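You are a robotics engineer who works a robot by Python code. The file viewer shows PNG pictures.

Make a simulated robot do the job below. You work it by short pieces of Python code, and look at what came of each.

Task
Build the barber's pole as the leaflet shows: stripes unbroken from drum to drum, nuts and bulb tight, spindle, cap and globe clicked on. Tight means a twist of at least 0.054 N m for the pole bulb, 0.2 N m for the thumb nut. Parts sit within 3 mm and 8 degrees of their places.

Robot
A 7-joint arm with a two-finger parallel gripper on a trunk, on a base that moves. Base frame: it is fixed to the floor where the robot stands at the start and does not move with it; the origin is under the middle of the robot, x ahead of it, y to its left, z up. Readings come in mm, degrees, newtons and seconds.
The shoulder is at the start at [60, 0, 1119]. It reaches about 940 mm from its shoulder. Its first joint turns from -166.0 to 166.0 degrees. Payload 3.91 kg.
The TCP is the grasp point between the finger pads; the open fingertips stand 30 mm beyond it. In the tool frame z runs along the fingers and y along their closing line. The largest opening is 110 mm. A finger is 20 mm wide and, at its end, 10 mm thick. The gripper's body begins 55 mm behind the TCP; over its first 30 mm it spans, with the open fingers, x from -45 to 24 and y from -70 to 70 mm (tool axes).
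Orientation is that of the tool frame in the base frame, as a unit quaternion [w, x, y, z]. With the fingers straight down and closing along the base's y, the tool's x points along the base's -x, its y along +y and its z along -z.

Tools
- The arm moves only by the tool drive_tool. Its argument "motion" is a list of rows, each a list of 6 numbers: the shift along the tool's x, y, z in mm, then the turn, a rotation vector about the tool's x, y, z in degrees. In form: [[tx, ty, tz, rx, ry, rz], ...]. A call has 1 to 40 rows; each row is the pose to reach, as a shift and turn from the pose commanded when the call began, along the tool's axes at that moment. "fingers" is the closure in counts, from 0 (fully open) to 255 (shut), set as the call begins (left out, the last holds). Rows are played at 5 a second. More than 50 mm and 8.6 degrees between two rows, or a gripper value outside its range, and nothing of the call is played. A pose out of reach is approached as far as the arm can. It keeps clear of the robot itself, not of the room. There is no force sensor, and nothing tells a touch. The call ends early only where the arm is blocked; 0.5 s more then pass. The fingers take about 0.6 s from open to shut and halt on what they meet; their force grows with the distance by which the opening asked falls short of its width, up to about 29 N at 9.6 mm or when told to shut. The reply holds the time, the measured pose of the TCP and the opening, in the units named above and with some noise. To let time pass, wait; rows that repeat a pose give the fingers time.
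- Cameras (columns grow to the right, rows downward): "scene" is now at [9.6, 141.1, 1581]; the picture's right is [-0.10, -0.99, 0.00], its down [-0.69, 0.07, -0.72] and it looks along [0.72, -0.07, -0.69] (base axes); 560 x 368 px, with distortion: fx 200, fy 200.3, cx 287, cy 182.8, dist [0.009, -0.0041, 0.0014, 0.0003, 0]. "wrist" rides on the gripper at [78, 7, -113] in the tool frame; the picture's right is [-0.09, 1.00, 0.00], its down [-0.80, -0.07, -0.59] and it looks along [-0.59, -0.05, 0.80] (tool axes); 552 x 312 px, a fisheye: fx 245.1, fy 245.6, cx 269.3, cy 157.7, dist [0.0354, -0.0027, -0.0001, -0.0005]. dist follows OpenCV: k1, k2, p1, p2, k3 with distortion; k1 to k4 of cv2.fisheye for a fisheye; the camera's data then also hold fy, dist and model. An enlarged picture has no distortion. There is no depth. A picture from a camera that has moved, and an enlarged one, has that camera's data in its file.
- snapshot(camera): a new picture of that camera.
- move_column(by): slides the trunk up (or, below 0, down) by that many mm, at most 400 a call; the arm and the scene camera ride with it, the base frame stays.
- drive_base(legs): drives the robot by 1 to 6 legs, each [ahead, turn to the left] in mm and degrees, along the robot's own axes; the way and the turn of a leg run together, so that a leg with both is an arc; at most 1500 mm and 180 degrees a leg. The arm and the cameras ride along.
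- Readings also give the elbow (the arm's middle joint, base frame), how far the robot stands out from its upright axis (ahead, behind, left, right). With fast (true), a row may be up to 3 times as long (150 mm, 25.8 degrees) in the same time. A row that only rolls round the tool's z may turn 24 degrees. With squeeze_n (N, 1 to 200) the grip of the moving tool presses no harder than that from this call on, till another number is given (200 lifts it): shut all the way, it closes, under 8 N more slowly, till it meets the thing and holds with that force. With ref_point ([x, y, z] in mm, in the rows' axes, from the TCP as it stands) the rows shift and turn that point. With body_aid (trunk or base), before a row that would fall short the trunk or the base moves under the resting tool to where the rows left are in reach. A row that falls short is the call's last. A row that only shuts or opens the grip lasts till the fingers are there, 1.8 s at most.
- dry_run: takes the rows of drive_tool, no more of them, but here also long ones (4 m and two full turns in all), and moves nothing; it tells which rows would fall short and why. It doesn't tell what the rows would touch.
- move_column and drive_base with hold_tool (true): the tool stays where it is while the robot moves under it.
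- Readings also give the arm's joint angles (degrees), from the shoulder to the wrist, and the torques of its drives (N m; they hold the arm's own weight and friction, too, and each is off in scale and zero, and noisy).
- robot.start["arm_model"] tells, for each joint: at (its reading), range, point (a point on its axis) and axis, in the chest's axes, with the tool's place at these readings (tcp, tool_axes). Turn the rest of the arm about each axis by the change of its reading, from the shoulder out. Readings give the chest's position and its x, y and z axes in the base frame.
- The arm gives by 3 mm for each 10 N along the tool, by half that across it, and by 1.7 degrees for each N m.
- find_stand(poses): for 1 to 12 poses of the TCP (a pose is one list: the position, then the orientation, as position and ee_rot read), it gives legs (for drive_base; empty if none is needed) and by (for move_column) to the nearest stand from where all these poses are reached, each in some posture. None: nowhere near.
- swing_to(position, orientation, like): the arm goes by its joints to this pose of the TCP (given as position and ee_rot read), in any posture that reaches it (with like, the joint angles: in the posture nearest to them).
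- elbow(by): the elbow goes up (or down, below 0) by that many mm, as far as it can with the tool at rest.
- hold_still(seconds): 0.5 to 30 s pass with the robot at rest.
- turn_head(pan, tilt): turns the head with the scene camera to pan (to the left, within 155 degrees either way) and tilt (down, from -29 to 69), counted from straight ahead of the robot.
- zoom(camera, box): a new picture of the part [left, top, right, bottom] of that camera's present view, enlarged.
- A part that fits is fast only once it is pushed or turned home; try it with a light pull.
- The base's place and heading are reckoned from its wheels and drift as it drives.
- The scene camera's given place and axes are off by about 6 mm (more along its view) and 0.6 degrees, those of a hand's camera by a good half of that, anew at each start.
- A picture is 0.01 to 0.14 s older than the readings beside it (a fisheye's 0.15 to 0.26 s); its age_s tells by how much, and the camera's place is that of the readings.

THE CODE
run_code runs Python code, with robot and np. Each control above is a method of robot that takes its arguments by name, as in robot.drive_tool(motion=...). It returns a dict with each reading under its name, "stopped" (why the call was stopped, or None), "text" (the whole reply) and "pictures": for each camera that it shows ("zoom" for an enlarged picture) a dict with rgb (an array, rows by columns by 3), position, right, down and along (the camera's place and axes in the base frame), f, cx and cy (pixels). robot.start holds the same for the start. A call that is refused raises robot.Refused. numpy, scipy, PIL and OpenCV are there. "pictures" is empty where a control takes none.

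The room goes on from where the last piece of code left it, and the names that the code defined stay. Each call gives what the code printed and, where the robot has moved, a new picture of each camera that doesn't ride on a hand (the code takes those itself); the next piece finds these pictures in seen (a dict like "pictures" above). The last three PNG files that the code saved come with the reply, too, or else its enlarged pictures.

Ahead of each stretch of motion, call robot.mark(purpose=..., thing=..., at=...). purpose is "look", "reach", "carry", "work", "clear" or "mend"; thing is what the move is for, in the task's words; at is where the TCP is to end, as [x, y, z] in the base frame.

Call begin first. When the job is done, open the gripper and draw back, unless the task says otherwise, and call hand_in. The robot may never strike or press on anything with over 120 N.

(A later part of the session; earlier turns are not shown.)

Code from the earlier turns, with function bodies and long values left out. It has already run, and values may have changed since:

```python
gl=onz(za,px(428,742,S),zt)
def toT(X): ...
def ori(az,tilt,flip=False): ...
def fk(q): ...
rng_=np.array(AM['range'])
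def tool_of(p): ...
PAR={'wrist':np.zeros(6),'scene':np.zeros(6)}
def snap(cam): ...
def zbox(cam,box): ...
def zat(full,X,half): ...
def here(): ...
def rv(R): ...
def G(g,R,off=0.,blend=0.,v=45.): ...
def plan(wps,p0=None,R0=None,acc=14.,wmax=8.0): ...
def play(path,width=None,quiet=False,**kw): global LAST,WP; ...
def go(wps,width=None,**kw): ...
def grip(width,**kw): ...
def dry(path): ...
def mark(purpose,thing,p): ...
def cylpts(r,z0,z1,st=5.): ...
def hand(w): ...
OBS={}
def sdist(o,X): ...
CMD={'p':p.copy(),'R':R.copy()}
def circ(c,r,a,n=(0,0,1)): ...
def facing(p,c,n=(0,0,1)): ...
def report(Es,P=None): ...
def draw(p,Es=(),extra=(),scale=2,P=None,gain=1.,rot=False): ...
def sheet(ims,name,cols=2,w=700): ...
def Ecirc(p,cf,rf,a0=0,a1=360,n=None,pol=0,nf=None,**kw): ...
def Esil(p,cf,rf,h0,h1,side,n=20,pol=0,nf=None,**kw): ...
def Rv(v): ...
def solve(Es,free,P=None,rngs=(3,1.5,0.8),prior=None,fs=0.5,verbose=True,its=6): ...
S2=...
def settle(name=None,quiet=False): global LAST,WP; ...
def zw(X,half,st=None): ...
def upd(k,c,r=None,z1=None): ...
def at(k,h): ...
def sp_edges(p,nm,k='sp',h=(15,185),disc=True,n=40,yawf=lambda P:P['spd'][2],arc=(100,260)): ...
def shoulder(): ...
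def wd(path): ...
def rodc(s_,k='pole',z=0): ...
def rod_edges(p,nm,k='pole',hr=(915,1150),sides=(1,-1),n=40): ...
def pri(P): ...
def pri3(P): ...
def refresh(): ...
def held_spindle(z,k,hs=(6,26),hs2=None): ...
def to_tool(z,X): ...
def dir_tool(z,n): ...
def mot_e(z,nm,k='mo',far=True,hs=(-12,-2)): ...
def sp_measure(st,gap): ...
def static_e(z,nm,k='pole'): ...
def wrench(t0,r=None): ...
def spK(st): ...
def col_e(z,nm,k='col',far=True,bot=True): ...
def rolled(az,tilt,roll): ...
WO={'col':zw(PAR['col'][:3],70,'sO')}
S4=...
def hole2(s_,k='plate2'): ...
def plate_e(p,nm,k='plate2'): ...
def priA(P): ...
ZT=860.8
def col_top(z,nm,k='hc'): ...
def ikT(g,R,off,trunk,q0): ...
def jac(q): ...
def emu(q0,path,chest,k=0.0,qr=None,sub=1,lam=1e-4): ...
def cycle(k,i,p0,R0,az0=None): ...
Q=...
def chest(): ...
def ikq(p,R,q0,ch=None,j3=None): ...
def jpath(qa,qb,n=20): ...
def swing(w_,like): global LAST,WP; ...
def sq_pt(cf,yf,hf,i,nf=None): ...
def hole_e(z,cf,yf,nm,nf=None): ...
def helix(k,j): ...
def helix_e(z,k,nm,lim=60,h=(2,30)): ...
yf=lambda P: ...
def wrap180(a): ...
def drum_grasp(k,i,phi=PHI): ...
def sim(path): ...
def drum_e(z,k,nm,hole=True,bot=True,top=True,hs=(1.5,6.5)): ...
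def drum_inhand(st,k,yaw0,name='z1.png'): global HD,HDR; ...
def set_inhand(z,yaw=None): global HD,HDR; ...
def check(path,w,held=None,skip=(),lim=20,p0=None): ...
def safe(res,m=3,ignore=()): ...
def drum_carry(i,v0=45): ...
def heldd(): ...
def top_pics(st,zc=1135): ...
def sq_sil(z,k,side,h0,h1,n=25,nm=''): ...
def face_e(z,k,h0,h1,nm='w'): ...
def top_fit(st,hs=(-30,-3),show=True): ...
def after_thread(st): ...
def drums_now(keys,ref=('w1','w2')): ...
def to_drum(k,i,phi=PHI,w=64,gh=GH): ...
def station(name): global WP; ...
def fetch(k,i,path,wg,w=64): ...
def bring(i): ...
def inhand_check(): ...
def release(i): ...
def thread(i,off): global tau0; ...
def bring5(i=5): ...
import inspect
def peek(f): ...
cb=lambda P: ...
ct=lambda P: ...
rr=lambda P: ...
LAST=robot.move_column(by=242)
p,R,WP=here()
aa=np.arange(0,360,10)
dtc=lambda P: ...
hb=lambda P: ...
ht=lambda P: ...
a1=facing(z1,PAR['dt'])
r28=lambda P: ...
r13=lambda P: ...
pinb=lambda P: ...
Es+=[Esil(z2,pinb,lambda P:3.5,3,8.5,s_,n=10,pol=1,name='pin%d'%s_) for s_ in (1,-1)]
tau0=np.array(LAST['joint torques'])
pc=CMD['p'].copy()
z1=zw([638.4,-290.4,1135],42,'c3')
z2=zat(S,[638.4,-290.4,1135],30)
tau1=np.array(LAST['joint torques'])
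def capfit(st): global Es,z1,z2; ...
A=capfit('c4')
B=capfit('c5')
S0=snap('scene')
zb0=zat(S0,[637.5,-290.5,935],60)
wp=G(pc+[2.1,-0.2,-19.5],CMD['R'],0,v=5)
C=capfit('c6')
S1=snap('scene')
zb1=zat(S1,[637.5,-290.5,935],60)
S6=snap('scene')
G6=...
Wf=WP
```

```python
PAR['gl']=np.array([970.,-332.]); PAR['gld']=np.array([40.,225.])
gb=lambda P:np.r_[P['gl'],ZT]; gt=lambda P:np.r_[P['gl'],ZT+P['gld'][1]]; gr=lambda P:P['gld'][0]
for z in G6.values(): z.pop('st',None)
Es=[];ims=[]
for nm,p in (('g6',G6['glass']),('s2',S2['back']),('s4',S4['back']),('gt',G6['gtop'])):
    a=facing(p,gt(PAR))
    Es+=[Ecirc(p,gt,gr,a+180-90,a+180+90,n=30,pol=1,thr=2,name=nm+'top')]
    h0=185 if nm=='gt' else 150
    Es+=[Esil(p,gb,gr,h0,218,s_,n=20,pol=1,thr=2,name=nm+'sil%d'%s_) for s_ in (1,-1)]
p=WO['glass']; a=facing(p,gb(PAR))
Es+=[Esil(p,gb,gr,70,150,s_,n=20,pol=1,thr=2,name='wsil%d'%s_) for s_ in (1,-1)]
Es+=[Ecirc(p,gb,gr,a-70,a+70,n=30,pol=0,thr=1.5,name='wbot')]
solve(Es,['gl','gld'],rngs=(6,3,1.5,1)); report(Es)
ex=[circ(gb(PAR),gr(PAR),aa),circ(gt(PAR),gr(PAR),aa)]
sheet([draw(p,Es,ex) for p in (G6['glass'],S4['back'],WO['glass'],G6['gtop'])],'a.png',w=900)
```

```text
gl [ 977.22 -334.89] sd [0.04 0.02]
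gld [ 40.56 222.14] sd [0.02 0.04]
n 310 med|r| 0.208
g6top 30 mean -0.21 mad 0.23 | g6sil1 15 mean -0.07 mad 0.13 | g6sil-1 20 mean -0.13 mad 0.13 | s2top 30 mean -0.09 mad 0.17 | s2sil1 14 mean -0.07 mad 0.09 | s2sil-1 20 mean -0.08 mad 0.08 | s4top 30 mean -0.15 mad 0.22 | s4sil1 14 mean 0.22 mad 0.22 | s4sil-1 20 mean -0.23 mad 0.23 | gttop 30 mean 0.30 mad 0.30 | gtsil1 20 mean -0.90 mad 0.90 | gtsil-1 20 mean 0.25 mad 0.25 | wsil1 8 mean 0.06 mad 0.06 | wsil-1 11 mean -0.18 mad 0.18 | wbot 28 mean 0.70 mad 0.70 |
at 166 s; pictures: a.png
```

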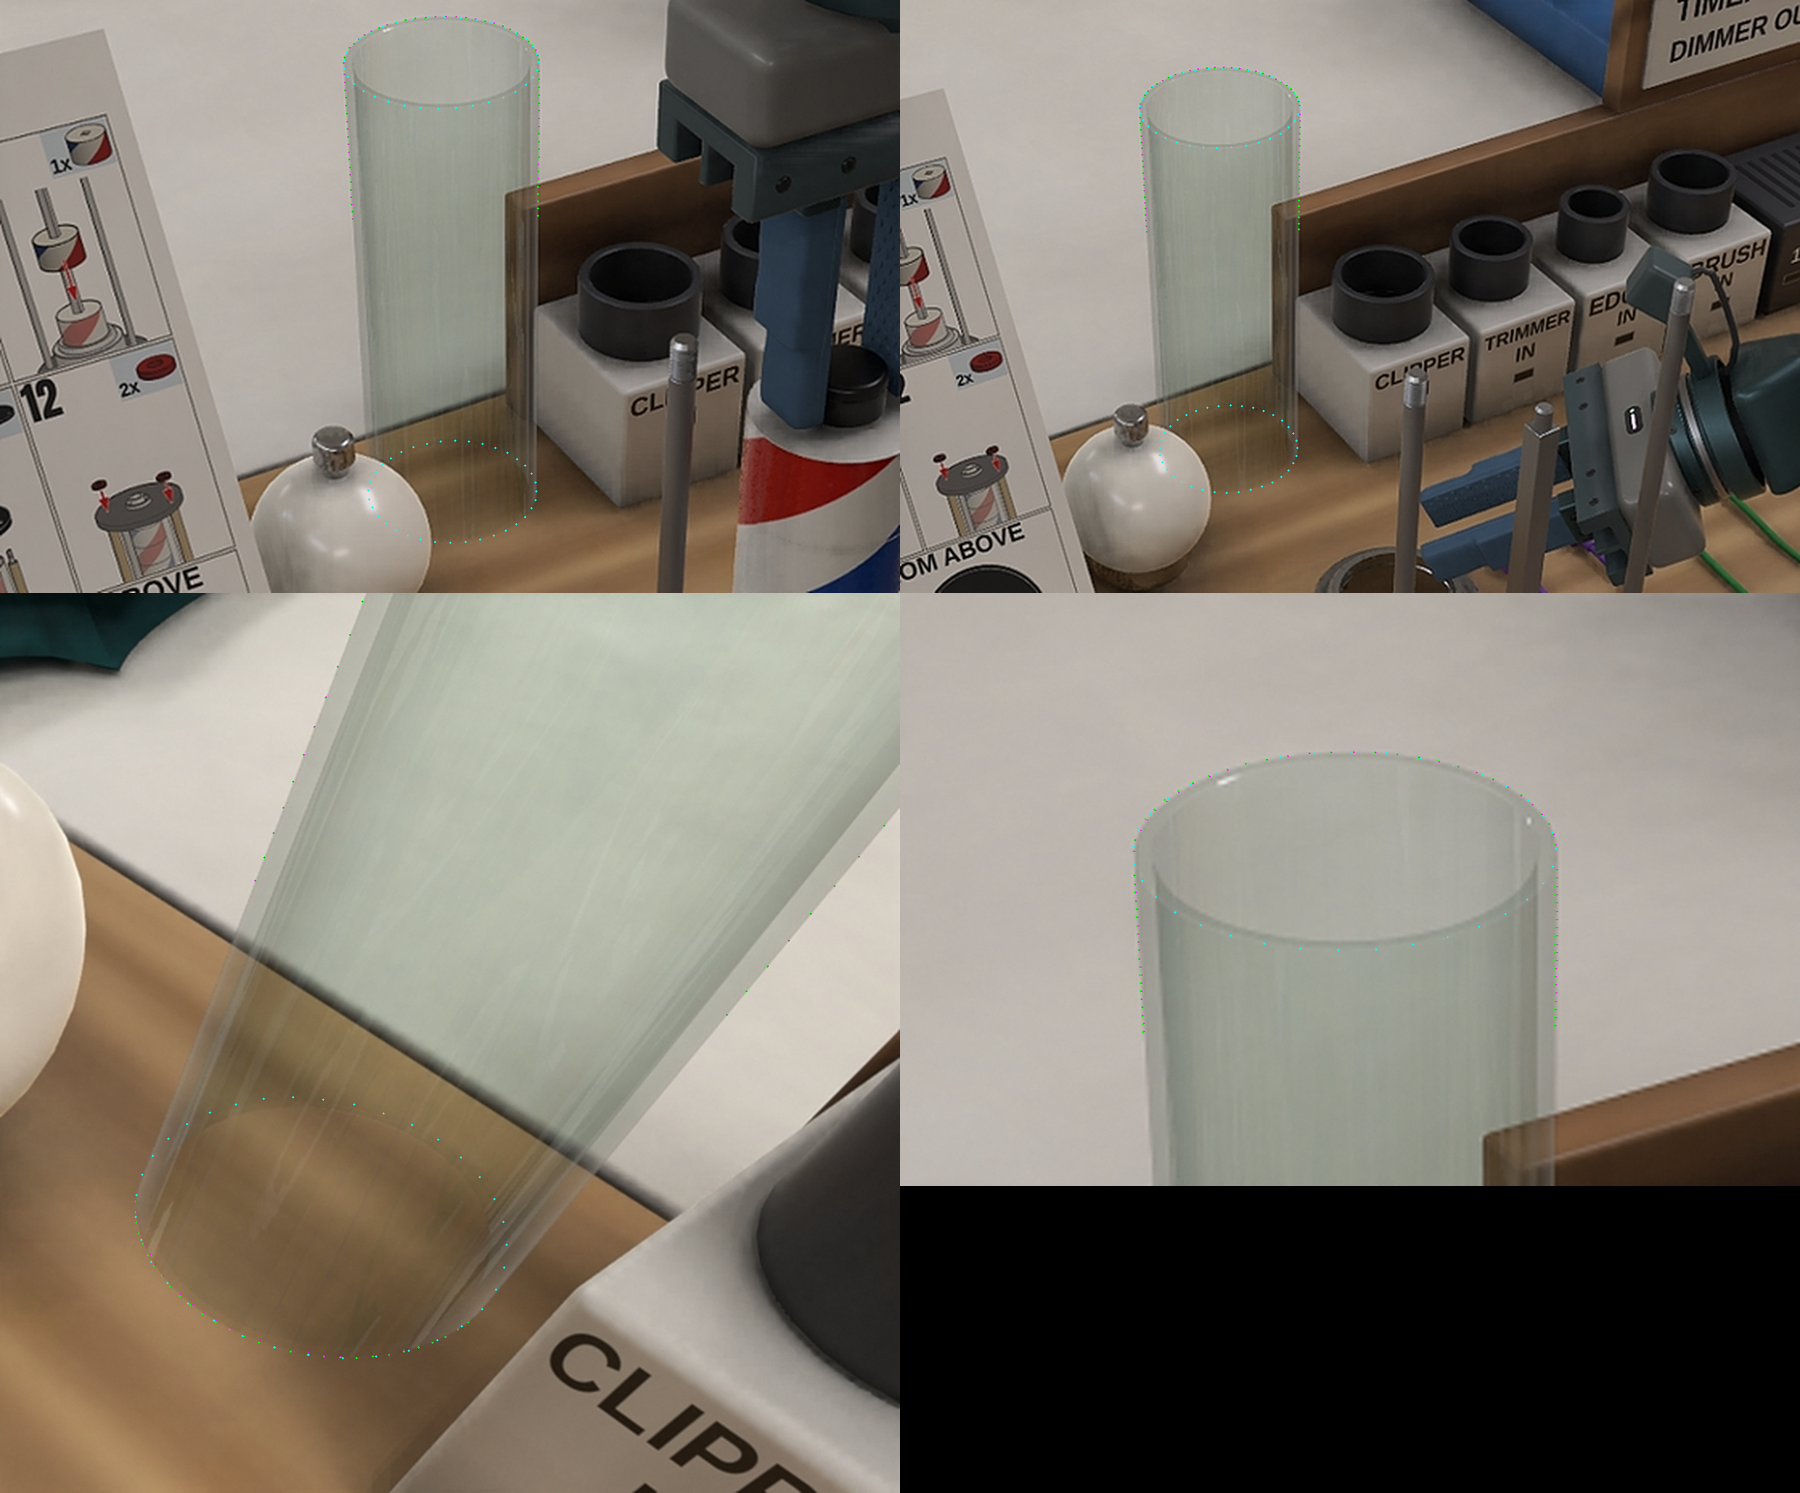

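```python
upd('glass',PAR['gl'],40.5,ZT+222.3)
OBS['captop']=('cyl',638.,-290.4,13,ZT,1142); OBS.pop('cap',None)
P_,R_,pts,axs=fk(LAST['joint angles'])
ch=chest(); J=[toT(x+ch) for x in pts]; print(np.round(J)); print(np.round([toT(a) for a in axs],2)); print(toT(P_+ch), toT(LAST['elbow']))
print(rng_)
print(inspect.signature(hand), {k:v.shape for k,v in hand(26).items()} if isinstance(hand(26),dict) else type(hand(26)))
for k,v in hand(26).items(): print(k,v.min(0),v.max(0))
Sa=snap('scene'); za=zbox('scene',[260,20,500,178]); 
sheet([draw(za,[],[np.array(J)],scale=3)],'a.png',cols=1,w=1600)
```

```text
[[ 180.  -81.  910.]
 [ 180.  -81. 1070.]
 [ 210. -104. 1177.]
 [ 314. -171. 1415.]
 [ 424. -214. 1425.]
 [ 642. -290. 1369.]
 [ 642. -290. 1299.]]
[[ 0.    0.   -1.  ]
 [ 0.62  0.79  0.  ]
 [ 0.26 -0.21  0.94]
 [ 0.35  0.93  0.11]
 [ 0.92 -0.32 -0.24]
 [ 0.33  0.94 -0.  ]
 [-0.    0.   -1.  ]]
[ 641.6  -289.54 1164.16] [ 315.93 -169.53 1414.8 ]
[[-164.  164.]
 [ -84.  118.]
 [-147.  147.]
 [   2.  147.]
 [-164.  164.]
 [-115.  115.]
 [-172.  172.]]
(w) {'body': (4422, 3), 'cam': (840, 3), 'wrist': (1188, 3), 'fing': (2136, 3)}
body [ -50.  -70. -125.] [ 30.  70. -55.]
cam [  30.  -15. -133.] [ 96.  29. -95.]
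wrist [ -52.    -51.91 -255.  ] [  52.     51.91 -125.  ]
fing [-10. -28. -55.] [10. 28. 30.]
at 166 s; pictures: a.png
```

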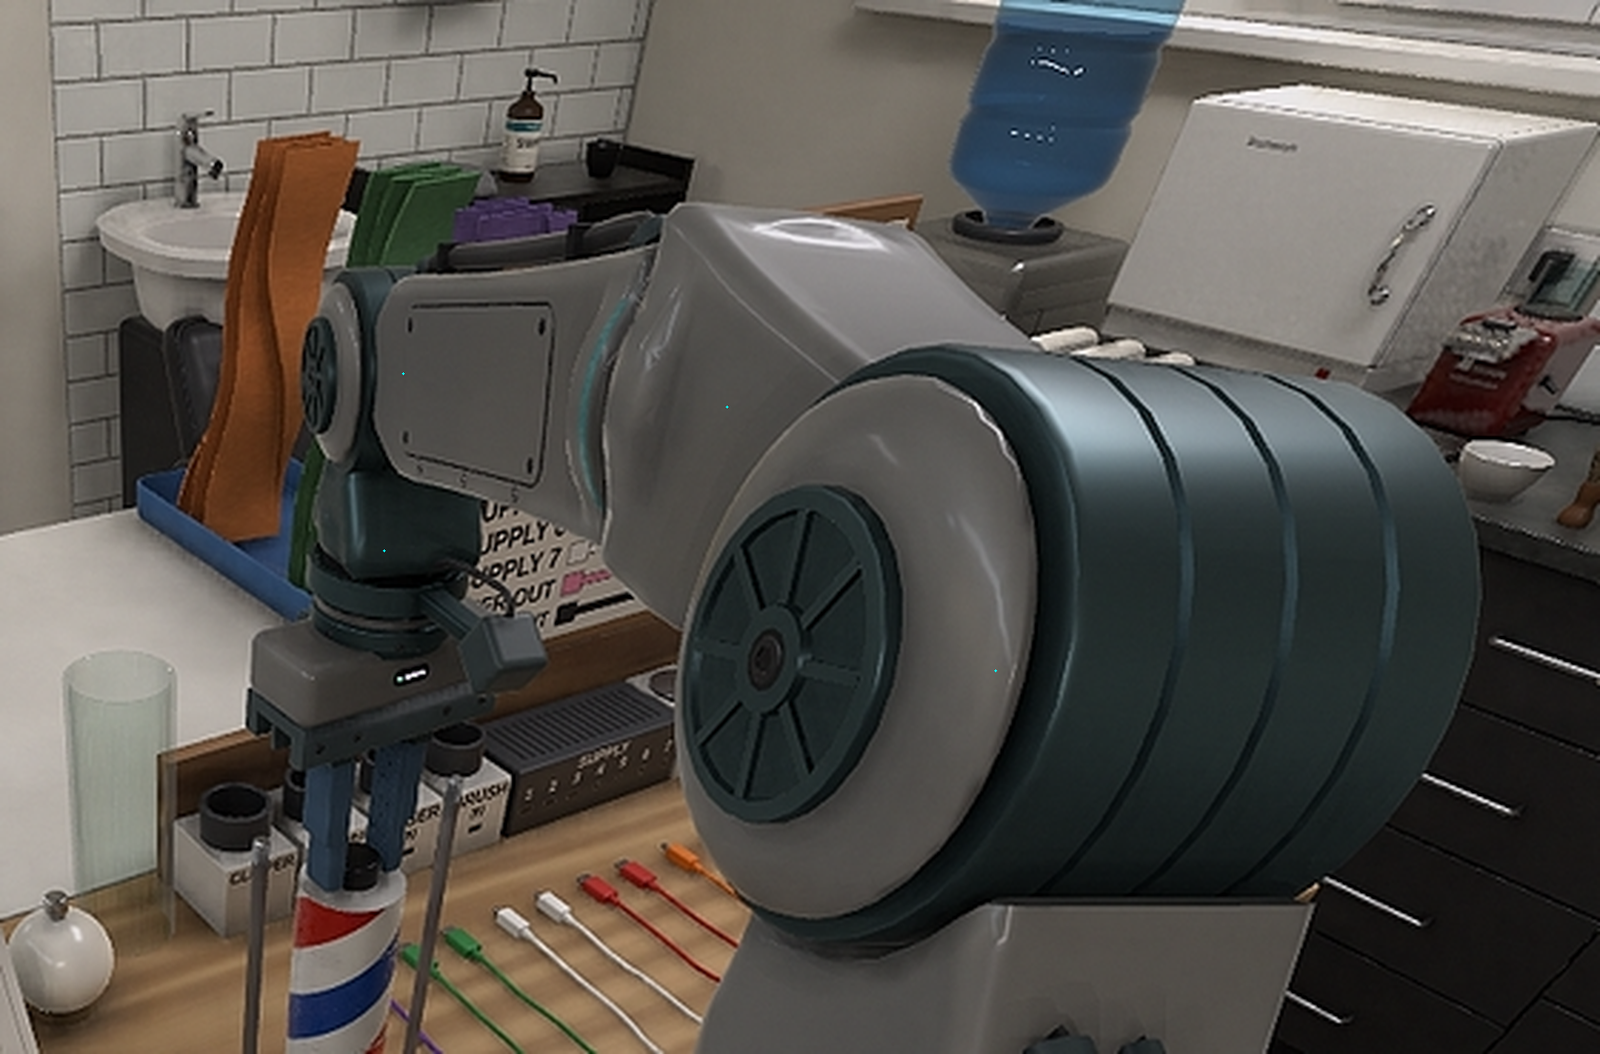

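```python
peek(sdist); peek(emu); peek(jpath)
def armpts(q,ch):
    P_,R_,pts,axs=fk(q); J=[toT(x+ch) for x in pts]
    segs=[(J[1],J[3],80,80),(J[3],J[4],85,75),(J[4],J[5],72,60)]
    X=[];Rr=[]
    for a,b,r0,r1 in segs:
        t=np.linspace(0,1,12); X.append(a+np.outer(t,b-a)); Rr.append(r0+(r1-r0)*t)
    return np.vstack(X),np.concatenate(Rr)
def armclr(Q,ch=None,skip=()):
    ch=chest() if ch is None else ch; out={}
    for i,q in enumerate(np.atleast_2d(Q)):
        X,Rr=armpts(q,ch)
        for k,o in OBS.items():
            if k in skip: continue
            d=float((sdist(X,o)-Rr).min())
            if d<out.get(k,(1e9,))[0]: out[k]=(round(d),i)
    return sorted([(v,k) for k,v in out.items()])[:3]
print(armclr(LAST['joint angles']))
gl=np.r_[PAR['gl'],ZT+222]
for chz in (1070,1120,1165):
    c=chest(); c[2]=chz
    for t in (42,48,55,62,70):
        R=ori(-17,t,True); w=G(gl-[0,0,14],R,16)
        q=ikq(w['p'],R,[15,50,0,40,0,30,170],c,0); P_,R_,_,_=fk(q)
        print(chz,t,q.round(0),'res',np.linalg.norm(toT(P_+c)-w['p']).round(1),'wd',np.linalg.norm(w['p']-205*R[:,2]-[180,-81,chz]).round(0),armclr(q,c))
```

```text
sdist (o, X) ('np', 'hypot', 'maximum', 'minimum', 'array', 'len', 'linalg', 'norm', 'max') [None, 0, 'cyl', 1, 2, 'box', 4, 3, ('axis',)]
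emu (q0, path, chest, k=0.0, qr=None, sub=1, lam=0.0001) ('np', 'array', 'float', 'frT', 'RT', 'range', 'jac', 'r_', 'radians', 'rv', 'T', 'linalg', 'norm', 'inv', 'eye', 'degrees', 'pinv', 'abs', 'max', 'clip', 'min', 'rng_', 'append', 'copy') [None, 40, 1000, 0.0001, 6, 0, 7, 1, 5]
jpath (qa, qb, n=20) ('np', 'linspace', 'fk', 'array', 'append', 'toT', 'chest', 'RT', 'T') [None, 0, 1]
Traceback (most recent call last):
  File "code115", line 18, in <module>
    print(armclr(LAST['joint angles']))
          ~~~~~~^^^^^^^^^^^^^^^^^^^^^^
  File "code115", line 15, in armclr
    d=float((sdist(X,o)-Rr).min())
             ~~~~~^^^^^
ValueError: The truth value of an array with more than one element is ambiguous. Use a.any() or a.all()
at 166 s; pictures: none, as the robot has not moved
```

```python
def armclr(Q,ch=None,skip=()):
    ch=chest() if ch is None else ch; out={}
    for i,q in enumerate(np.atleast_2d(Q)):
        X,Rr=armpts(q,ch)
        for k,o in OBS.items():
            if k in skip: continue
            d=float((sdist(o,X)-Rr).min())
            if d<out.get(k,(1e9,))[0]: out[k]=(round(d),i)
    return sorted([(v,k) for k,v in out.items()])[:3]
print(armclr(LAST['joint angles']))
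gl=np.r_[PAR['gl'],ZT+222]
for chz in (1070,1120,1165):
    c=chest(); c[2]=chz
    for t in (42,48,55,62,70):
        R=ori(-17,t,True); w=G(gl-[0,0,14],R,16)
        q=ikq(w['p'],R,[15,50,0,40,0,30,170],c,0); P_,R_,_,_=fk(q)
        print(chz,t,q.round(0),'res',np.linalg.norm(toT(P_+c)-w['p']).round(1),'wd',np.linalg.norm(w['p']-205*R[:,2]-[180,-81,chz]).round(0),armclr(q,c))
```

```text
[((141, 0), 'rodL'), ((142, 0), 'rodR'), ((167, 0), 'captop')]
1070 42 [-11.  57. -12.  43.  15.  40. 172.] res 0.4 wd 708.0 [((19, 0), 'rodL'), ((62, 0), 'captop'), ((69, 0), 'spindle')]
1070 48 [ -9.  53.  -7.  53.  12.  27. 172.] res 0.2 wd 688.0 [((20, 0), 'rodL'), ((60, 0), 'captop'), ((66, 0), 'spindle')]
1070 55 [ -8.  50.  -3.  61.   9.  14. 172.] res 0.0 wd 668.0 [((12, 0), 'rodL'), ((49, 0), 'captop'), ((55, 0), 'spindle')]
1070 62 [ -6.  49.   0.  67.  22.   2. 158.] res 0.0 wd 650.0 [((-1, 0), 'rodL'), ((33, 0), 'captop'), ((39, 0), 'stack')]
1070 70 [ -4.  49.   5.  73.   5. -11. 172.] res 0.1 wd 633.0 [((-19, 0), 'rodL'), ((13, 0), 'captop'), ((16, 0), 'stack')]
1120 42 [-10.  58.  -9.  48.  13.  33. 172.] res 0.2 wd 698.0 [((42, 0), 'rodL'), ((79, 0), 'captop'), ((86, 0), 'spindle')]
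1120 48 [ -9.  55.  -5.  56.  11.  21. 172.] res 0.1 wd 679.0 [((38, 0), 'rodL'), ((73, 0), 'captop'), ((79, 0), 'spindle')]
1120 55 [ -7.  53.  -1.  64.   8.   8. 172.] res 0.0 wd 660.0 [((27, 0), 'rodL'), ((59, 0), 'captop'), ((65, 0), 'stack')]
1120 62 [ -5.  52.   3.  69.   6.  -3. 172.] res 0.0 wd 644.0 [((12, 0), 'rodL'), ((41, 0), 'captop'), ((46, 0), 'stack')]
1120 70 [ -3.  53.   6.  74.   4. -16. 172.] res 0.1 wd 629.0 [((-7, 0), 'rodL'), ((21, 0), 'captop'), ((23, 0), 'stack')]
1165 42 [ -9.  60.  -7.  51.  12.  28. 172.] res 0.1 wd 692.0 [((57, 0), 'rodL'), ((92, 0), 'captop'), ((97, 0), 'rodR')]
1165 48 [ -8.  58.  -3.  58.  10.  16. 172.] res 0.1 wd 674.0 [((51, 0), 'rodL'), ((83, 0), 'captop'), ((89, 0), 'rodR')]
1165 55 [ -6.  56.   0.  65.  11.   4. 169.] res 0.0 wd 656.0 [((39, 0), 'rodL'), ((66, 0), 'captop'), ((71, 0), 'stack')]
1165 62 [ -5.  56.   4.  70.   5.  -8. 172.] res 0.0 wd 642.0 [((22, 0), 'rodL'), ((48, 0), 'captop'), ((52, 0), 'stack')]
1165 70 [ -3.  57.   6.  74.   3. -20. 172.] res 0.1 wd 629.0 [((2, 0), 'rodL'), ((27, 0), 'captop'), ((28, 0), 'stack')]
at 166 s; pictures: none, as the robot has not moved
```

```python
def held_cyl(R,c_tool,r,h0,h1,st=5.):
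    "vertical cylinder (when tool has orientation R) with axis through tool point c_tool; heights relative to that point -> tool coords"
    X=cylpts(r,h0,h1,st); return X@R+np.array(c_tool,float)
print(cylpts(10,0,10).min(0),cylpts(10,0,10).max(0))
GD,GS=14,18
for az in (-25,-30,-35,-40):
    R=ori(az,45,True); w=G(gl-[0,0,GD],R,GS)
    q=ikq(w['p'],R,[15,50,0,40,0,30,-165],None,5); 
    print(az,q.round(0),wd([(w['p'],R)]),armclr(q)); check([(w['p'],R)],104,p0=w['p'],lim=40) if False else None
    P0,R0=CMD['p'].copy(),CMD['R'].copy(); CMD['p'],CMD['R']=w['p'],R; check([(w['p'],R)],104,lim=40); CMD['p'],CMD['R']=P0,R0
def chk1(w,width,held=None,skip=(),lim=30):
    P0,R0=CMD['p'].copy(),CMD['R'].copy(); CMD['p'],CMD['R']=w['p'],w['R']
    try: return check([(w['p'],w['R'])],width,held,skip,lim)
    finally: CMD['p'],CMD['R']=P0,R0
for az in (-45,-50,-55,-60,-65,-75):
    R=ori(az,45,True); w=G([637.5,-290.5,1149.5-GD],R,GS)
    q=ikq(w['p'],R,[15,20,0,100,0,-20,-135],None,5); print(az,q.round(0),wd([(w['p'],R)]),armclr(q)); chk1(w,80)
```

```text
[-10. -10.   0.] [10. 10. 10.]
-25 [  -6.   54.    5.   48.  -18.   35. -161.] [698.] [((22, 0), 'rodL'), ((64, 0), 'captop'), ((71, 0), 'spindle')]
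rows 1 clear: fing-glass 11.5@0, body-glass 34.3@0
-30 [  -8.   55.    5.   46.  -24.   37. -152.] [701.] [((21, 0), 'rodL'), ((68, 0), 'captop'), ((74, 0), 'spindle')]
rows 1 clear: fing-glass 11.5@0, body-glass 34.3@0
-35 [  -9.   56.    5.   44.  -29.   40. -144.] [705.] [((21, 0), 'rodL'), ((70, 0), 'captop'), ((76, 0), 'stack')]
rows 1 clear: fing-glass 11.5@0, body-leaflet 32.7@0, body-glass 34.3@0
-40 [ -10.   58.    5.   41.  -33.   44. -137.] [711.] [((20, 0), 'rodL'), ((72, 0), 'captop'), ((77, 0), 'stack')]
rows 1 clear: fing-glass 11.5@0, body-leaflet 26.1@0, body-glass 34.3@0
-45 [  -3.    1.    5.  121.  -52.   26. -109.] [423.] [((109, 0), 'rodL'), ((149, 0), 'captop'), ((151, 0), 'stack')]
rows 1 clear: fing-rodL -3.0@0, fing-stack 11.9@0, body-rodL 13.7@0, fing-rodR 20.9@0, fing-captop 26.6@0
-50 [  -5.    2.    5.  120.  -55.   31. -102.] [430.] [((106, 0), 'rodL'), ((149, 0), 'captop'), ((151, 0), 'stack')]
rows 1 clear: fing-rodL -2.0@0, body-rodL 11.3@0, fing-stack 11.9@0, fing-rodR 24.4@0, fing-captop 26.6@0
-55 [ -7.   3.   5. 119. -56.  36. -96.] [437.] [((103, 0), 'rodL'), ((149, 0), 'captop'), ((151, 0), 'stack')]
rows 1 clear: fing-rodL 1.9@0, body-rodL 9.0@0, fing-stack 11.8@0, fing-captop 26.5@0, fing-rodR 28.1@0
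-60 [ -9.   5.   5. 117. -57.  40. -92.] [446.] [((100, 0), 'rodL'), ((149, 0), 'captop'), ((151, 0), 'stack')]
rows 1 clear: fing-rodL 6.1@0, body-rodL 7.2@0, fing-stack 11.8@0, fing-captop 26.5@0
-65 [-10.   6.   5. 115. -56.  45. -88.] [455.] [((98, 0), 'rodL'), ((149, 0), 'captop'), ((151, 0), 'stack')]
rows 1 clear: body-rodL 5.4@0, fing-rodL 10.6@0, fing-stack 11.7@0, fing-captop 26.5@0
-75 [-12.  10.   5. 111. -55.  54. -81.] [476.] [((94, 0), 'rodL'), ((149, 0), 'captop'), ((151, 0), 'stack')]
rows 1 clear: body-rodL 3.4@0, fing-stack 11.6@0, fing-rodL 20.1@0, fing-captop 26.5@0
at 166 s; pictures: none, as the robot has not moved
```

```python
Rg=ori(-28,44,True); wg=G(gl-[0,0,GD],Rg,GS)
wpre=G(gl-[0,0,GD],Rg,GS+62,v=40)
p_set=pc+[2.1,-0.2,-25]
def between(Ra,Rb,t): return Rv(rv(Rb@Ra.T)*t)@Ra
R0=CMD['R']
wps=[G(p_set+[0,0,75],R0,0,blend=25,v=35),G([770,-305,1232],between(R0,Rg,0.5),0,blend=90),wpre]
pathG=plan(wps,p0=p_set)
res=check(pathG,44,p0=p_set); res=check(pathG[3:],104,p0=pathG[2][0],lim=40)
Q=emu(LAST['joint angles'],pathG,chest()); print(sim(pathG)); print(armclr(Q)); print(Q[::3].round(0)); print(wd(pathG))
Q2=emu(Q[-1],plan([wg],p0=wpre['p'],R0=Rg),chest()); print(Q2[-1].round(0),armclr(Q2))
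print(np.array([p for p,R in pathG]).round(0)[:6])
```

```text
Traceback (most recent call last):
  File "code118", line 8, in <module>
    res=check(pathG,44,p0=p_set); res=check(pathG[3:],104,p0=pathG[2][0],lim=40)
  File "code76", line 12, in check
    with contextlib.redirect_stdout(b): _check(path,w,held,skip,lim,p0)
                                        ~~~~~~^^^^^^^^^^^^^^^^^^^^^^^^^
ValueError: matmul: Input operand 0 does not have enough dimensions (has 0, gufunc core with signature (n?,k),(k,m?)->(n?,m?) requires 1)
at 166 s; pictures: none, as the robot has not moved
```

```python
res=check(pathG,44,p0=(p_set,R0)); res=check(pathG[3:],104,p0=pathG[2],lim=40)
Q=emu(LAST['joint angles'],pathG,chest()); print(sim(pathG)); print(armclr(Q)); print(Q[::3].round(0)); print(wd(pathG))
Q2=emu(Q[-1],plan([wg],p0=wpre['p'],R0=Rg),chest()); print(Q2[-1].round(0),armclr(Q2))
print(np.array([p for p,R in pathG]).round(0)[:6])
res=check(pathG,104,p0=(p_set+[0,0,10],R0))
```

```text
rows 25 clear: fing-captop 8.9@0, fing-stack 13.3@0, fing-spindle 15.2@0, fing-glass 16.2@24, fing-rodL 17.1@0, fing-rodR 17.1@0
rows 22 clear: fing-rodL 23.1@1, fing-rodR 28.0@0, fing-glass 30.1@21
q [   8.   49.   37.   58.  -55.   44. -138.] dq 7 margin 27
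[((56, 24), 'rodL'), ((93, 24), 'captop'), ((94, 24), 'rodR')]
[[  14.   19.   18.   85.   -6.   77.  -20.]
 [  12.   21.   20.   72.  -10.   88.  -26.]
 [   8.   26.   22.   66.  -21.   87.  -42.]
 [   5.   29.   24.   63.  -31.   83.  -59.]
 [   4.   32.   26.   62.  -39.   76.  -76.]
 [   4.   35.   28.   64.  -45.   66.  -91.]
 [   5.   39.   30.   64.  -50.   56. -107.]
 [   6.   44.   34.   62.  -54.   47. -125.]
 [   8.   49.   37.   58.  -55.   44. -138.]]
[590. 602. 623. 634. 641. 647. 652. 656. 660. 662. 664. 664. 664. 663. 661. 660. 659. 658. 659. 660. 662. 665. 670. 673. 674.]
[   4.   59.   37.   45.  -56.   45. -143.] [((10, 3), 'rodL'), ((44, 3), 'captop'), ((50, 3), 'spindle')]
[[ 639. -290. 1170.]
 [ 639. -290. 1194.]
 [ 641. -291. 1228.]
 [ 654. -292. 1234.]
 [ 668. -294. 1234.]
 [ 681. -295. 1233.]]
rows 25 clear: fing-rodR -2.8@1, fing-rodL -2.7@0
at 166 s; pictures: none, as the robot has not moved
```

```python
mark('work','black cap',p_set)
go([G(p_set,CMD['R'],0,v=5)])
mark('clear','black cap',p_set+[0,0,85])
grip(44)
def column(by):
    global LAST,WP
    tr0=LAST['trunk travel left (down, up)'][1]
    LAST=robot.move_column(by=by); dz=tr0-LAST['trunk travel left (down, up)'][1]
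    CMD['p']=CMD['p']+[0,0,dz]; p,R,WP=here(); print('t',LAST['t'],LAST['stopped'],'dz',dz,'tcp',p,'cmd',CMD['p'],'chest',chest(),LAST['joint angles'])
column(85)
R0=CMD['R']
wps=[G([770,-305,1240],between(R0,Rg,0.55),0,blend=90),wpre]
pathG=plan(wps); res=check(pathG,104,lim=40)
Q=emu(LAST['joint angles'],pathG,chest()); print(sim(pathG)); print(armclr(Q))
Q2=emu(Q[-1],plan([wg],p0=wpre['p'],R0=Rg),chest()); print(Q2[-1].round(0),armclr(Q2)); print(dry(pathG))
S=snap('scene'); z2=zat(S,[638.4,-290.4,1135],40); z3=zat(S,[638.4,-290.4,1020],130); z1=zw([638.4,-290.4,1135],60)
sheet([draw(z2),draw(z3),draw(z1)],'a.png',cols=3,w=600)
```

```text
t 166.6 rows 2 tcp [ 640.37 -291.31 1159.61] azt [ 0.09  0.15 -0.05] err [ 1.07 -0.81  0.61] [-0.05  0.14  0.09] grip 25.3 
   q [13.9, 19.8, 18.5, 85.4, -6.3, 76.0, -19.5] tau [-1.1, -14.86, 1.82, -7.27, 0.13, -0.11, 0.1] trunk 96.0
t 167.2 rows 1 tcp [ 639.13 -291.37 1158.76] azt [0.06 0.12 0.08] err [-0.17 -0.87 -0.24] [0.08 0.1  0.06] grip 44.3 
   q [13.9, 19.7, 18.5, 85.7, -6.4, 75.6, -19.4] tau [-0.55, -16.17, 1.66, -8.56, 0.07, -0.04, 0.01] trunk 96.0
t 168.8 None dz 85.0 tcp [ 639.45 -290.41 1241.93] cmd [ 639.3 -290.5 1244. ] chest [ 137.2    0.5 1154.4] [14.2, 19.8, 19.0, 85.8, -6.5, 75.6, -19.2]
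rows 23 clear: fing-glass 30.1@22, fing-rodL 31.7@3, fing-rodR 39.6@0
q [   7.   52.   34.   66.  -64.   35. -128.] dq 7 margin 39
[((83, 22), 'rodL'), ((114, 22), 'rodR'), ((116, 22), 'captop')]
[   5.   63.   34.   52.  -63.   36. -134.] [((44, 3), 'rodL'), ((73, 3), 'rodR'), ((74, 3), 'captop')]
every row is in reach
at 169 s; pictures: scene, a.png
```

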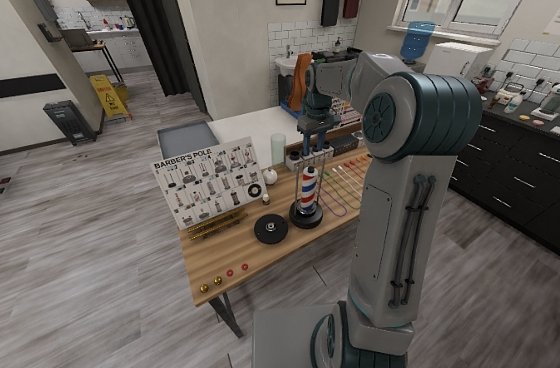

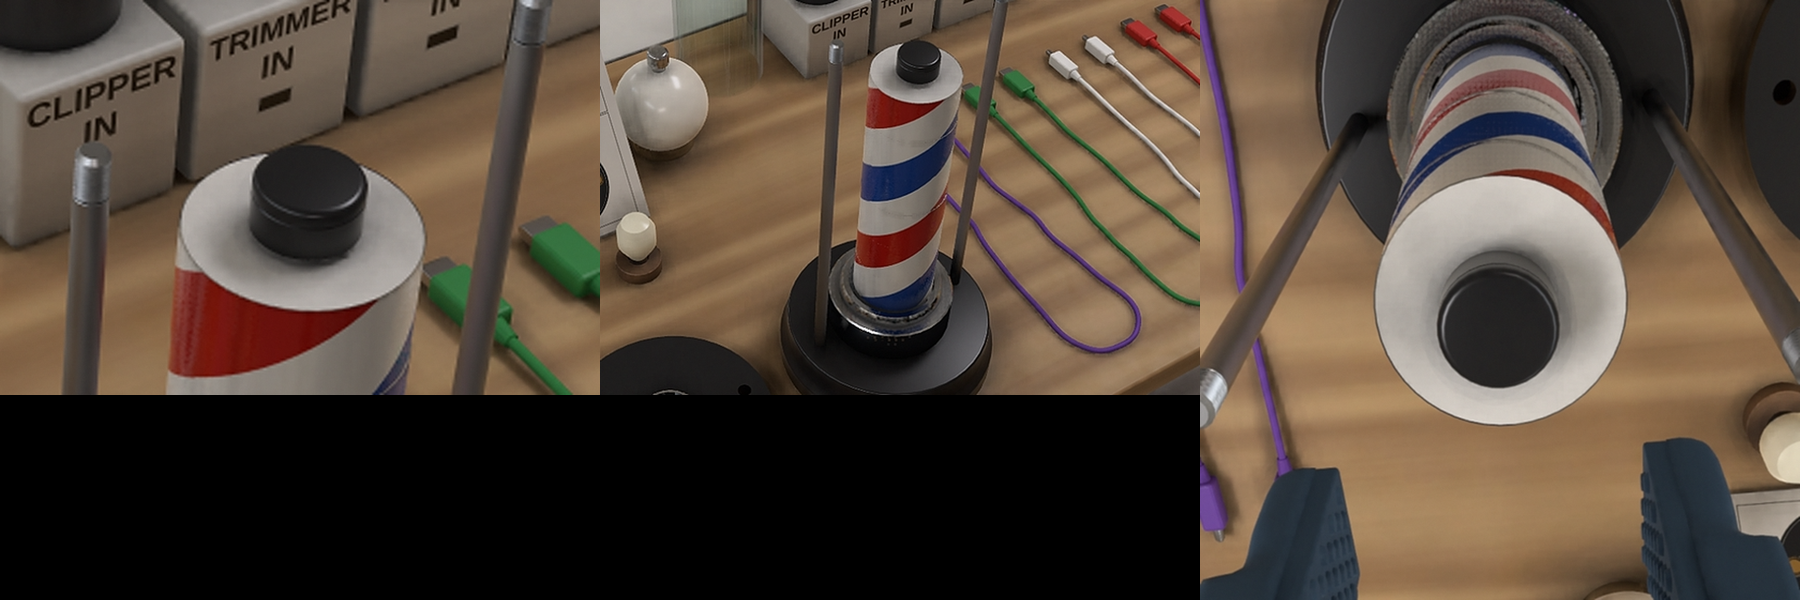

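```python
station('h0')
H0={}
for k,X,h in (('bulb',[795,-165,890],45),('slR',[782,-30,881],60),('slL',[782,160,881],60),('plate',[648,-117,875],90),('pole',[637.5,-290.5,920],90),('small',[550,120,868],100)):
    try: H0[k]=zw(X,h,'h0')
    except Exception as e: print(k,e)
S7=snap('scene'); H0s={k:zat(S7,X,h) for k,X,h in (('bulb',[795,-165,890],40),('slR',[782,-30,881],50),('slL',[782,170,881],50),('sl',[782,70,881],100),('plate',[648,-117,875],70),('nuts',[550,168,868],35),('wash',[553,72,864],35),('collar',[637.5,-290.5,925],55),('globe',[918,-250,910],62))}
mark('reach','glass tube',wg)
play(pathG,104)
settle('g0')
z1=zw(gl-[0,0,10],62,'g0'); S=snap('scene'); z2=zat(S,gl-[0,0,20],70)
ex=[circ(gb(PAR),gr(PAR),aa),circ(gt(PAR),gr(PAR),aa)]
sheet([draw(z1,[],ex),draw(z2,[],ex),draw(WP,[],ex)],'a.png',w=900)
```

```text
t 173.9 rows 23 tcp [ 930.91 -310.39 1126.21] azt [151.72  44.19  -0.04] err [ 2.75 -1.59 -0.14] [-0.05 -0.18 -0.28] grip 103.8 
   q [6.8, 52.3, 33.4, 65.0, -63.3, 35.2, -127.9] tau [-0.53, -25.02, 4.07, -8.48, -0.43, -0.62, 0.09] trunk 11.0
settled tcp [ 930.73 -310.44 1126.32] azt [151.68  44.21  -0.08] err [ 2.58 -1.64 -0.02] [-0.03 -0.22 -0.32] read-cam [-1.3   2.04 -0.32] grip 103.8
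at 174 s; pictures: scene, a.png
```

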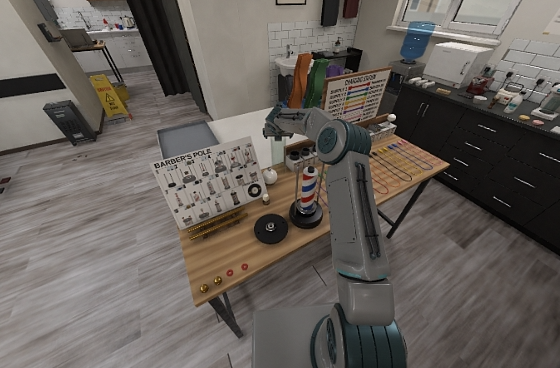

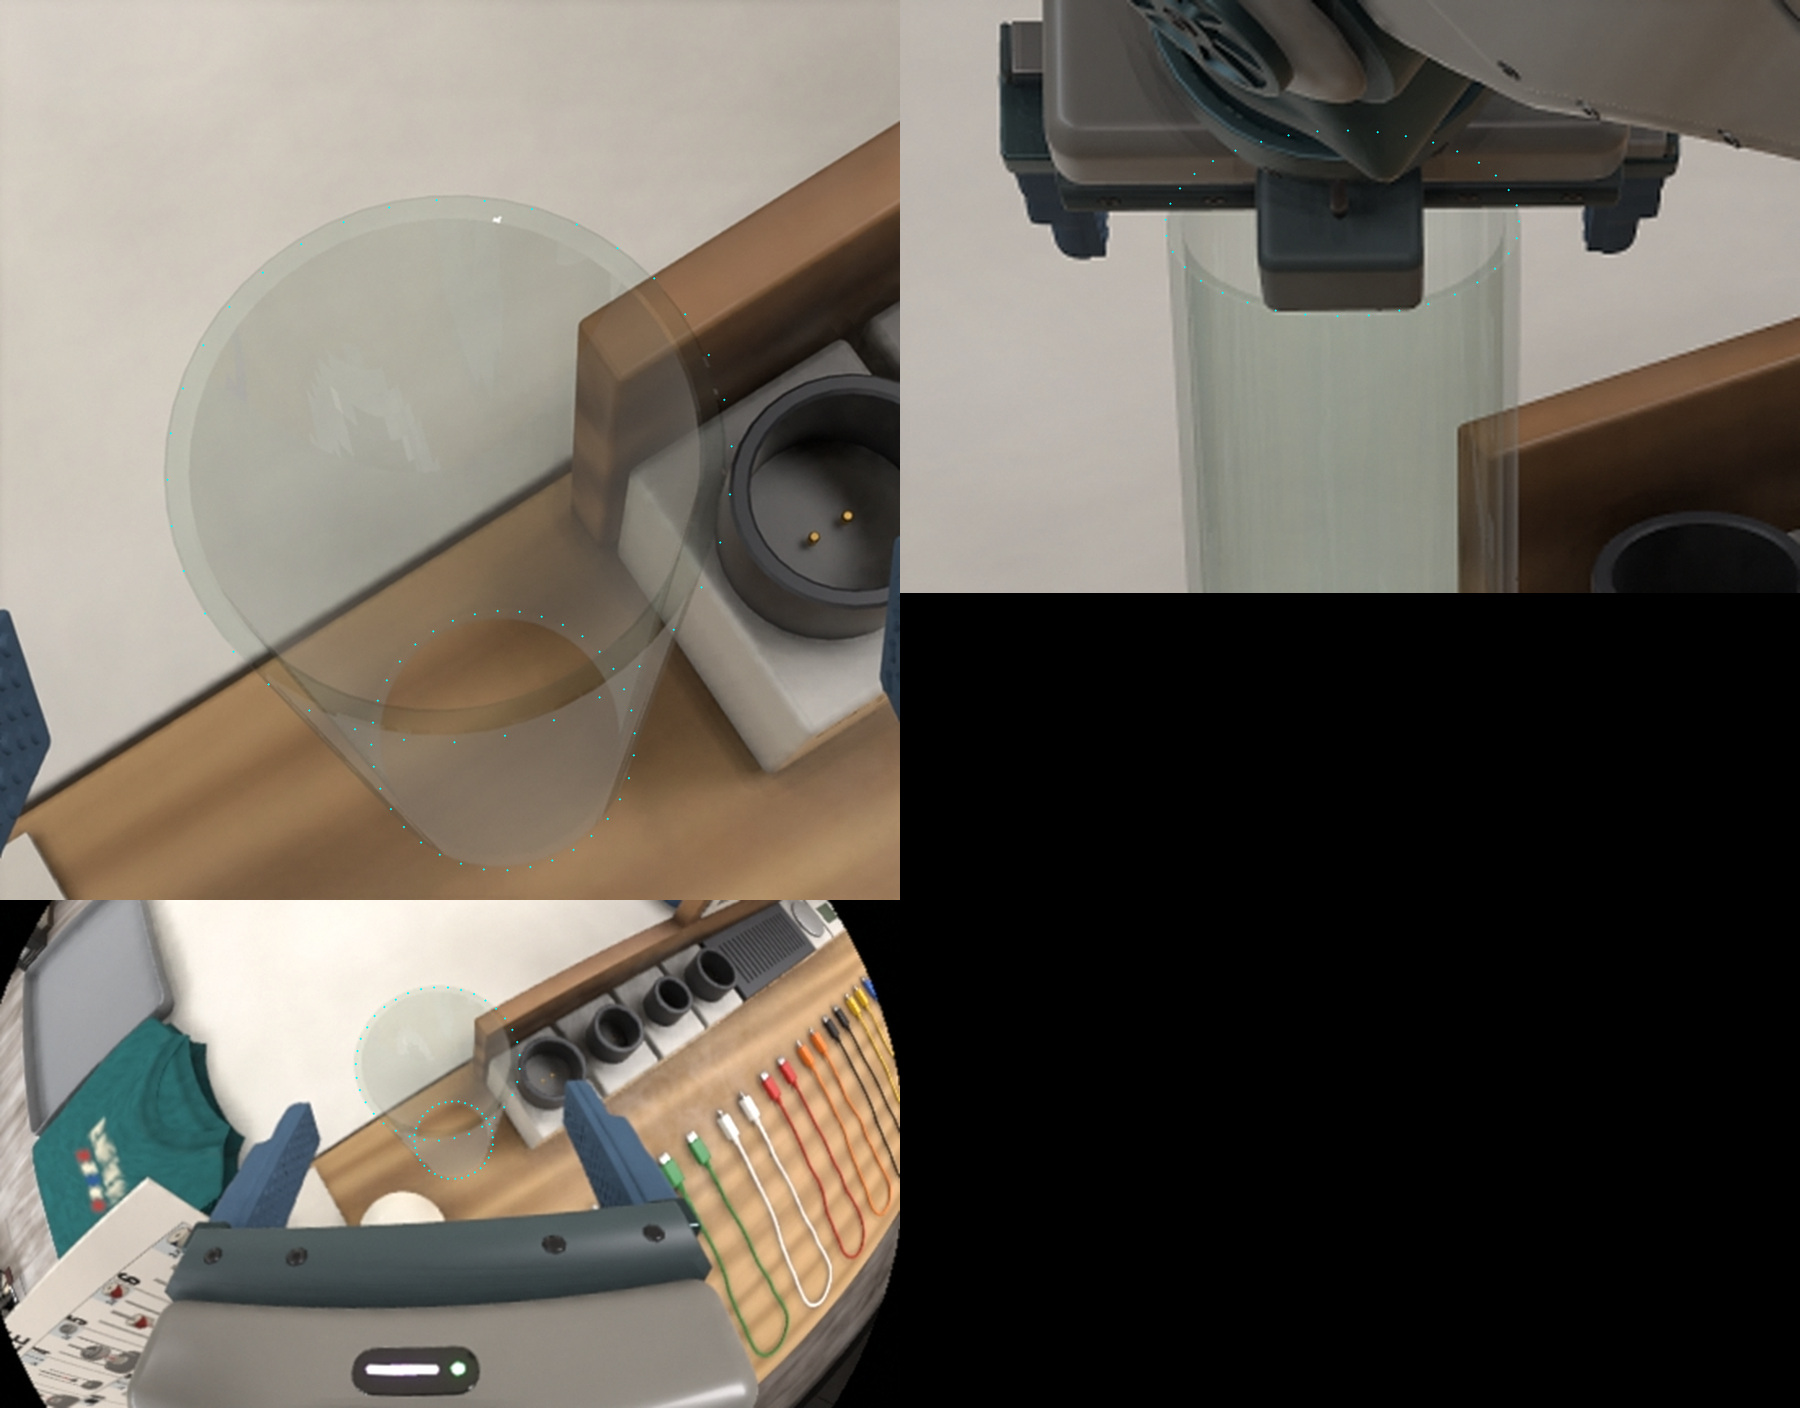

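```python
PAR['gw']=np.r_[PAR['gl']+[.5,.6],ZT+222.1]; PAR['gwd']=np.array([40.3,37.,222.1]); PAR['gwb']=np.zeros(2)
gwt=lambda P:P['gw']; gwb=lambda P:P['gw']+[P['gwb'][0],P['gwb'][1],-P['gwd'][2]]
a=facing(z1,gl)
Es=[Ecirc(z1,gwt,lambda P:P['gwd'][0],a+180-25,a+180+110,n=40,pol=1,thr=1.5,name='o'),Ecirc(z1,gwt,lambda P:P['gwd'][0],a+180-110,a+180+25,n=40,pol=1,thr=1.5,name='o2'),
    Ecirc(z1,gwt,lambda P:P['gwd'][0],a-35,a+35,n=20,pol=0,thr=1.5,name='o3'),
    Ecirc(z1,gwt,lambda P:P['gwd'][1],0,360,n=70,pol=0,thr=1.5,name='i'),
    Ecirc(z1,gwb,lambda P:P['gwd'][1],a+180-80,a+180+80,n=30,pol=0,thr=1.5,name='bi'),
    Ecirc(z1,gwb,lambda P:P['gwd'][1],a-60,a+60,n=30,pol=0,thr=1.5,name='bi2')]
solve(Es,[('gw',[0,1]),('gwd',[0,1]),'gwb'],rngs=(3,1.5,.8)); report(Es)
d=to_tool(z1,PAR['gw']); print(d,'-> cmd frame',CMD['p']+CMD['R']@d)
sheet([draw(z1,Es)],'a.png',cols=1,w=1100)
```

```text
gw [ 978.42 -334.8  1082.9 ] sd [0.01 0.01]
gwd [ 40.44  36.71 222.1 ] sd [0.01 0.01]
gwb [-3.02  1.73] sd [0.06 0.09]
n 215 med|r| 0.139
o 40 mean -0.02 mad 0.08 | o2 39 mean -0.02 mad 0.09 | o3 20 mean 0.17 mad 0.17 | i 70 mean 0.05 mad 0.13 | bi 17 mean -0.61 mad 0.65 | bi2 29 mean -0.05 mad 0.38 | 
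[ 8.1  -1.13 68.46] -> cmd frame [ 975.82 -332.87 1082.73]
at 174 s; pictures: a.png
```

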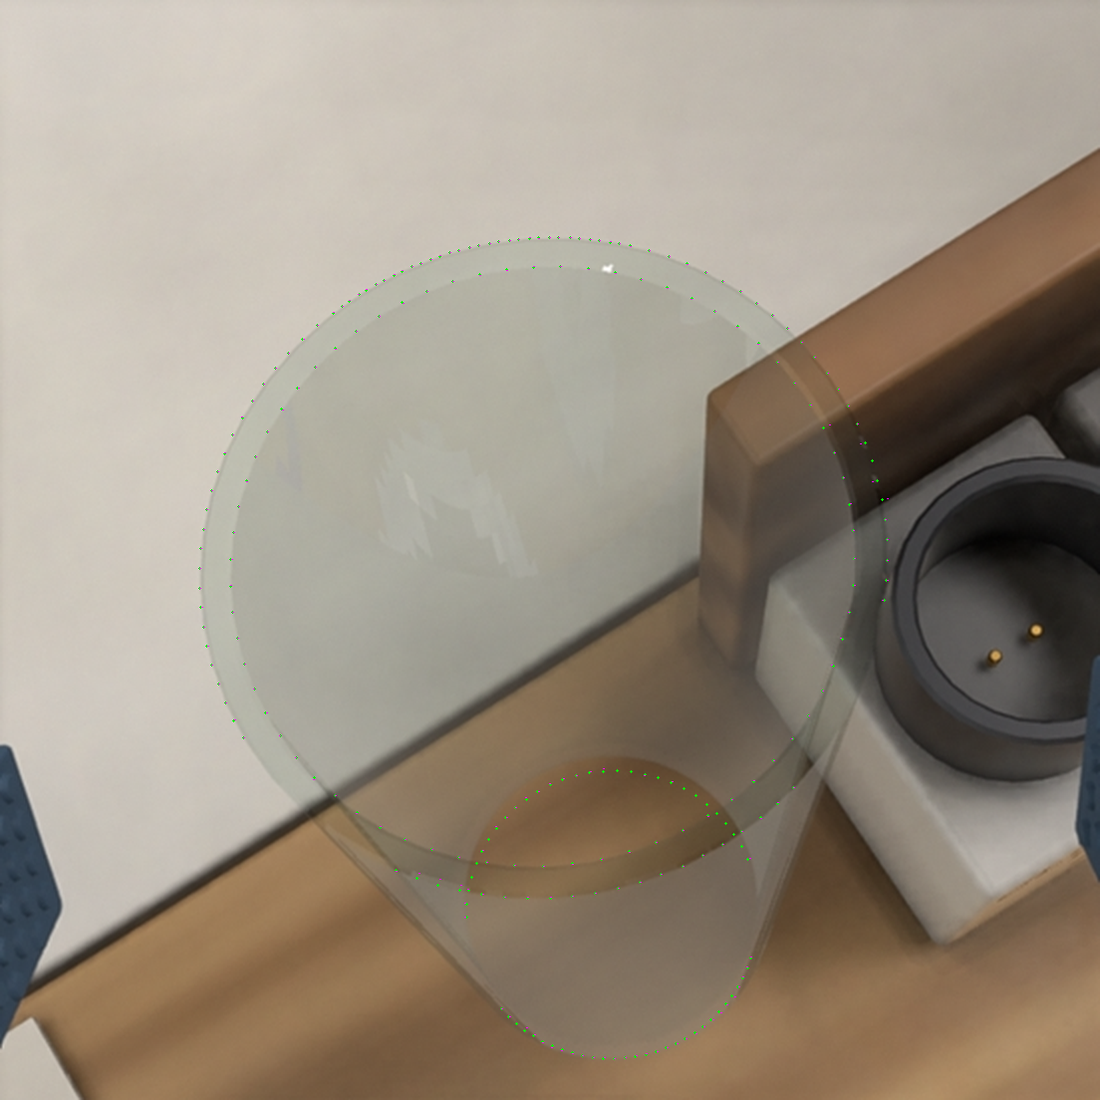

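```python
glc=CMD['p']+CMD['R']@d; wg=G(glc-[0,0,GD],Rg,GS,v=25)
upd('glass',glc[:2],40.5,1084)
path=plan([wg]); res=check(path,104,lim=40); safe(res,5)
mark('reach','glass tube',wg)
play(path)
grip(0,squeeze_n=22)
station('g1')
z1=zw(gl-[0,0,10],62,'g1'); S=snap('scene'); z2=zat(S,gl-[0,0,110],140)
ex=[circ(gb(PAR),gr(PAR),aa),circ(gt(PAR),gr(PAR),aa)]
sheet([draw(z1,[],ex),draw(z2,[],ex)],'a.png',w=900)
```

```text
rows 4 clear: fing-glass 11.1@2, body-glass 34.0@3
t 175.6 rows 4 tcp [ 966.6  -327.86 1082.09] azt [151.68  44.15  -0.03] err [ 1.83 -0.86  0.42] [-0.05 -0.15 -0.32] grip 103.8 
   q [4.2, 62.6, 33.6, 51.7, -62.6, 36.3, -133.7] tau [-0.76, -26.61, 4.36, -8.14, -0.31, -0.61, 0.05] trunk 11.0
t 176.9 rows 1 tcp [ 966.81 -327.95 1082.15] azt [151.7   44.09   0.15] err [ 2.03 -0.96  0.47] [-0.17 -0.01 -0.3 ] grip 81.4 
   q [4.2, 62.6, 33.5, 51.6, -62.6, 36.4, -133.7] tau [-1.02, -26.92, 3.94, -7.82, -0.36, -0.67, 0.05] trunk 11.0
at 177 s; pictures: scene, a.png
```

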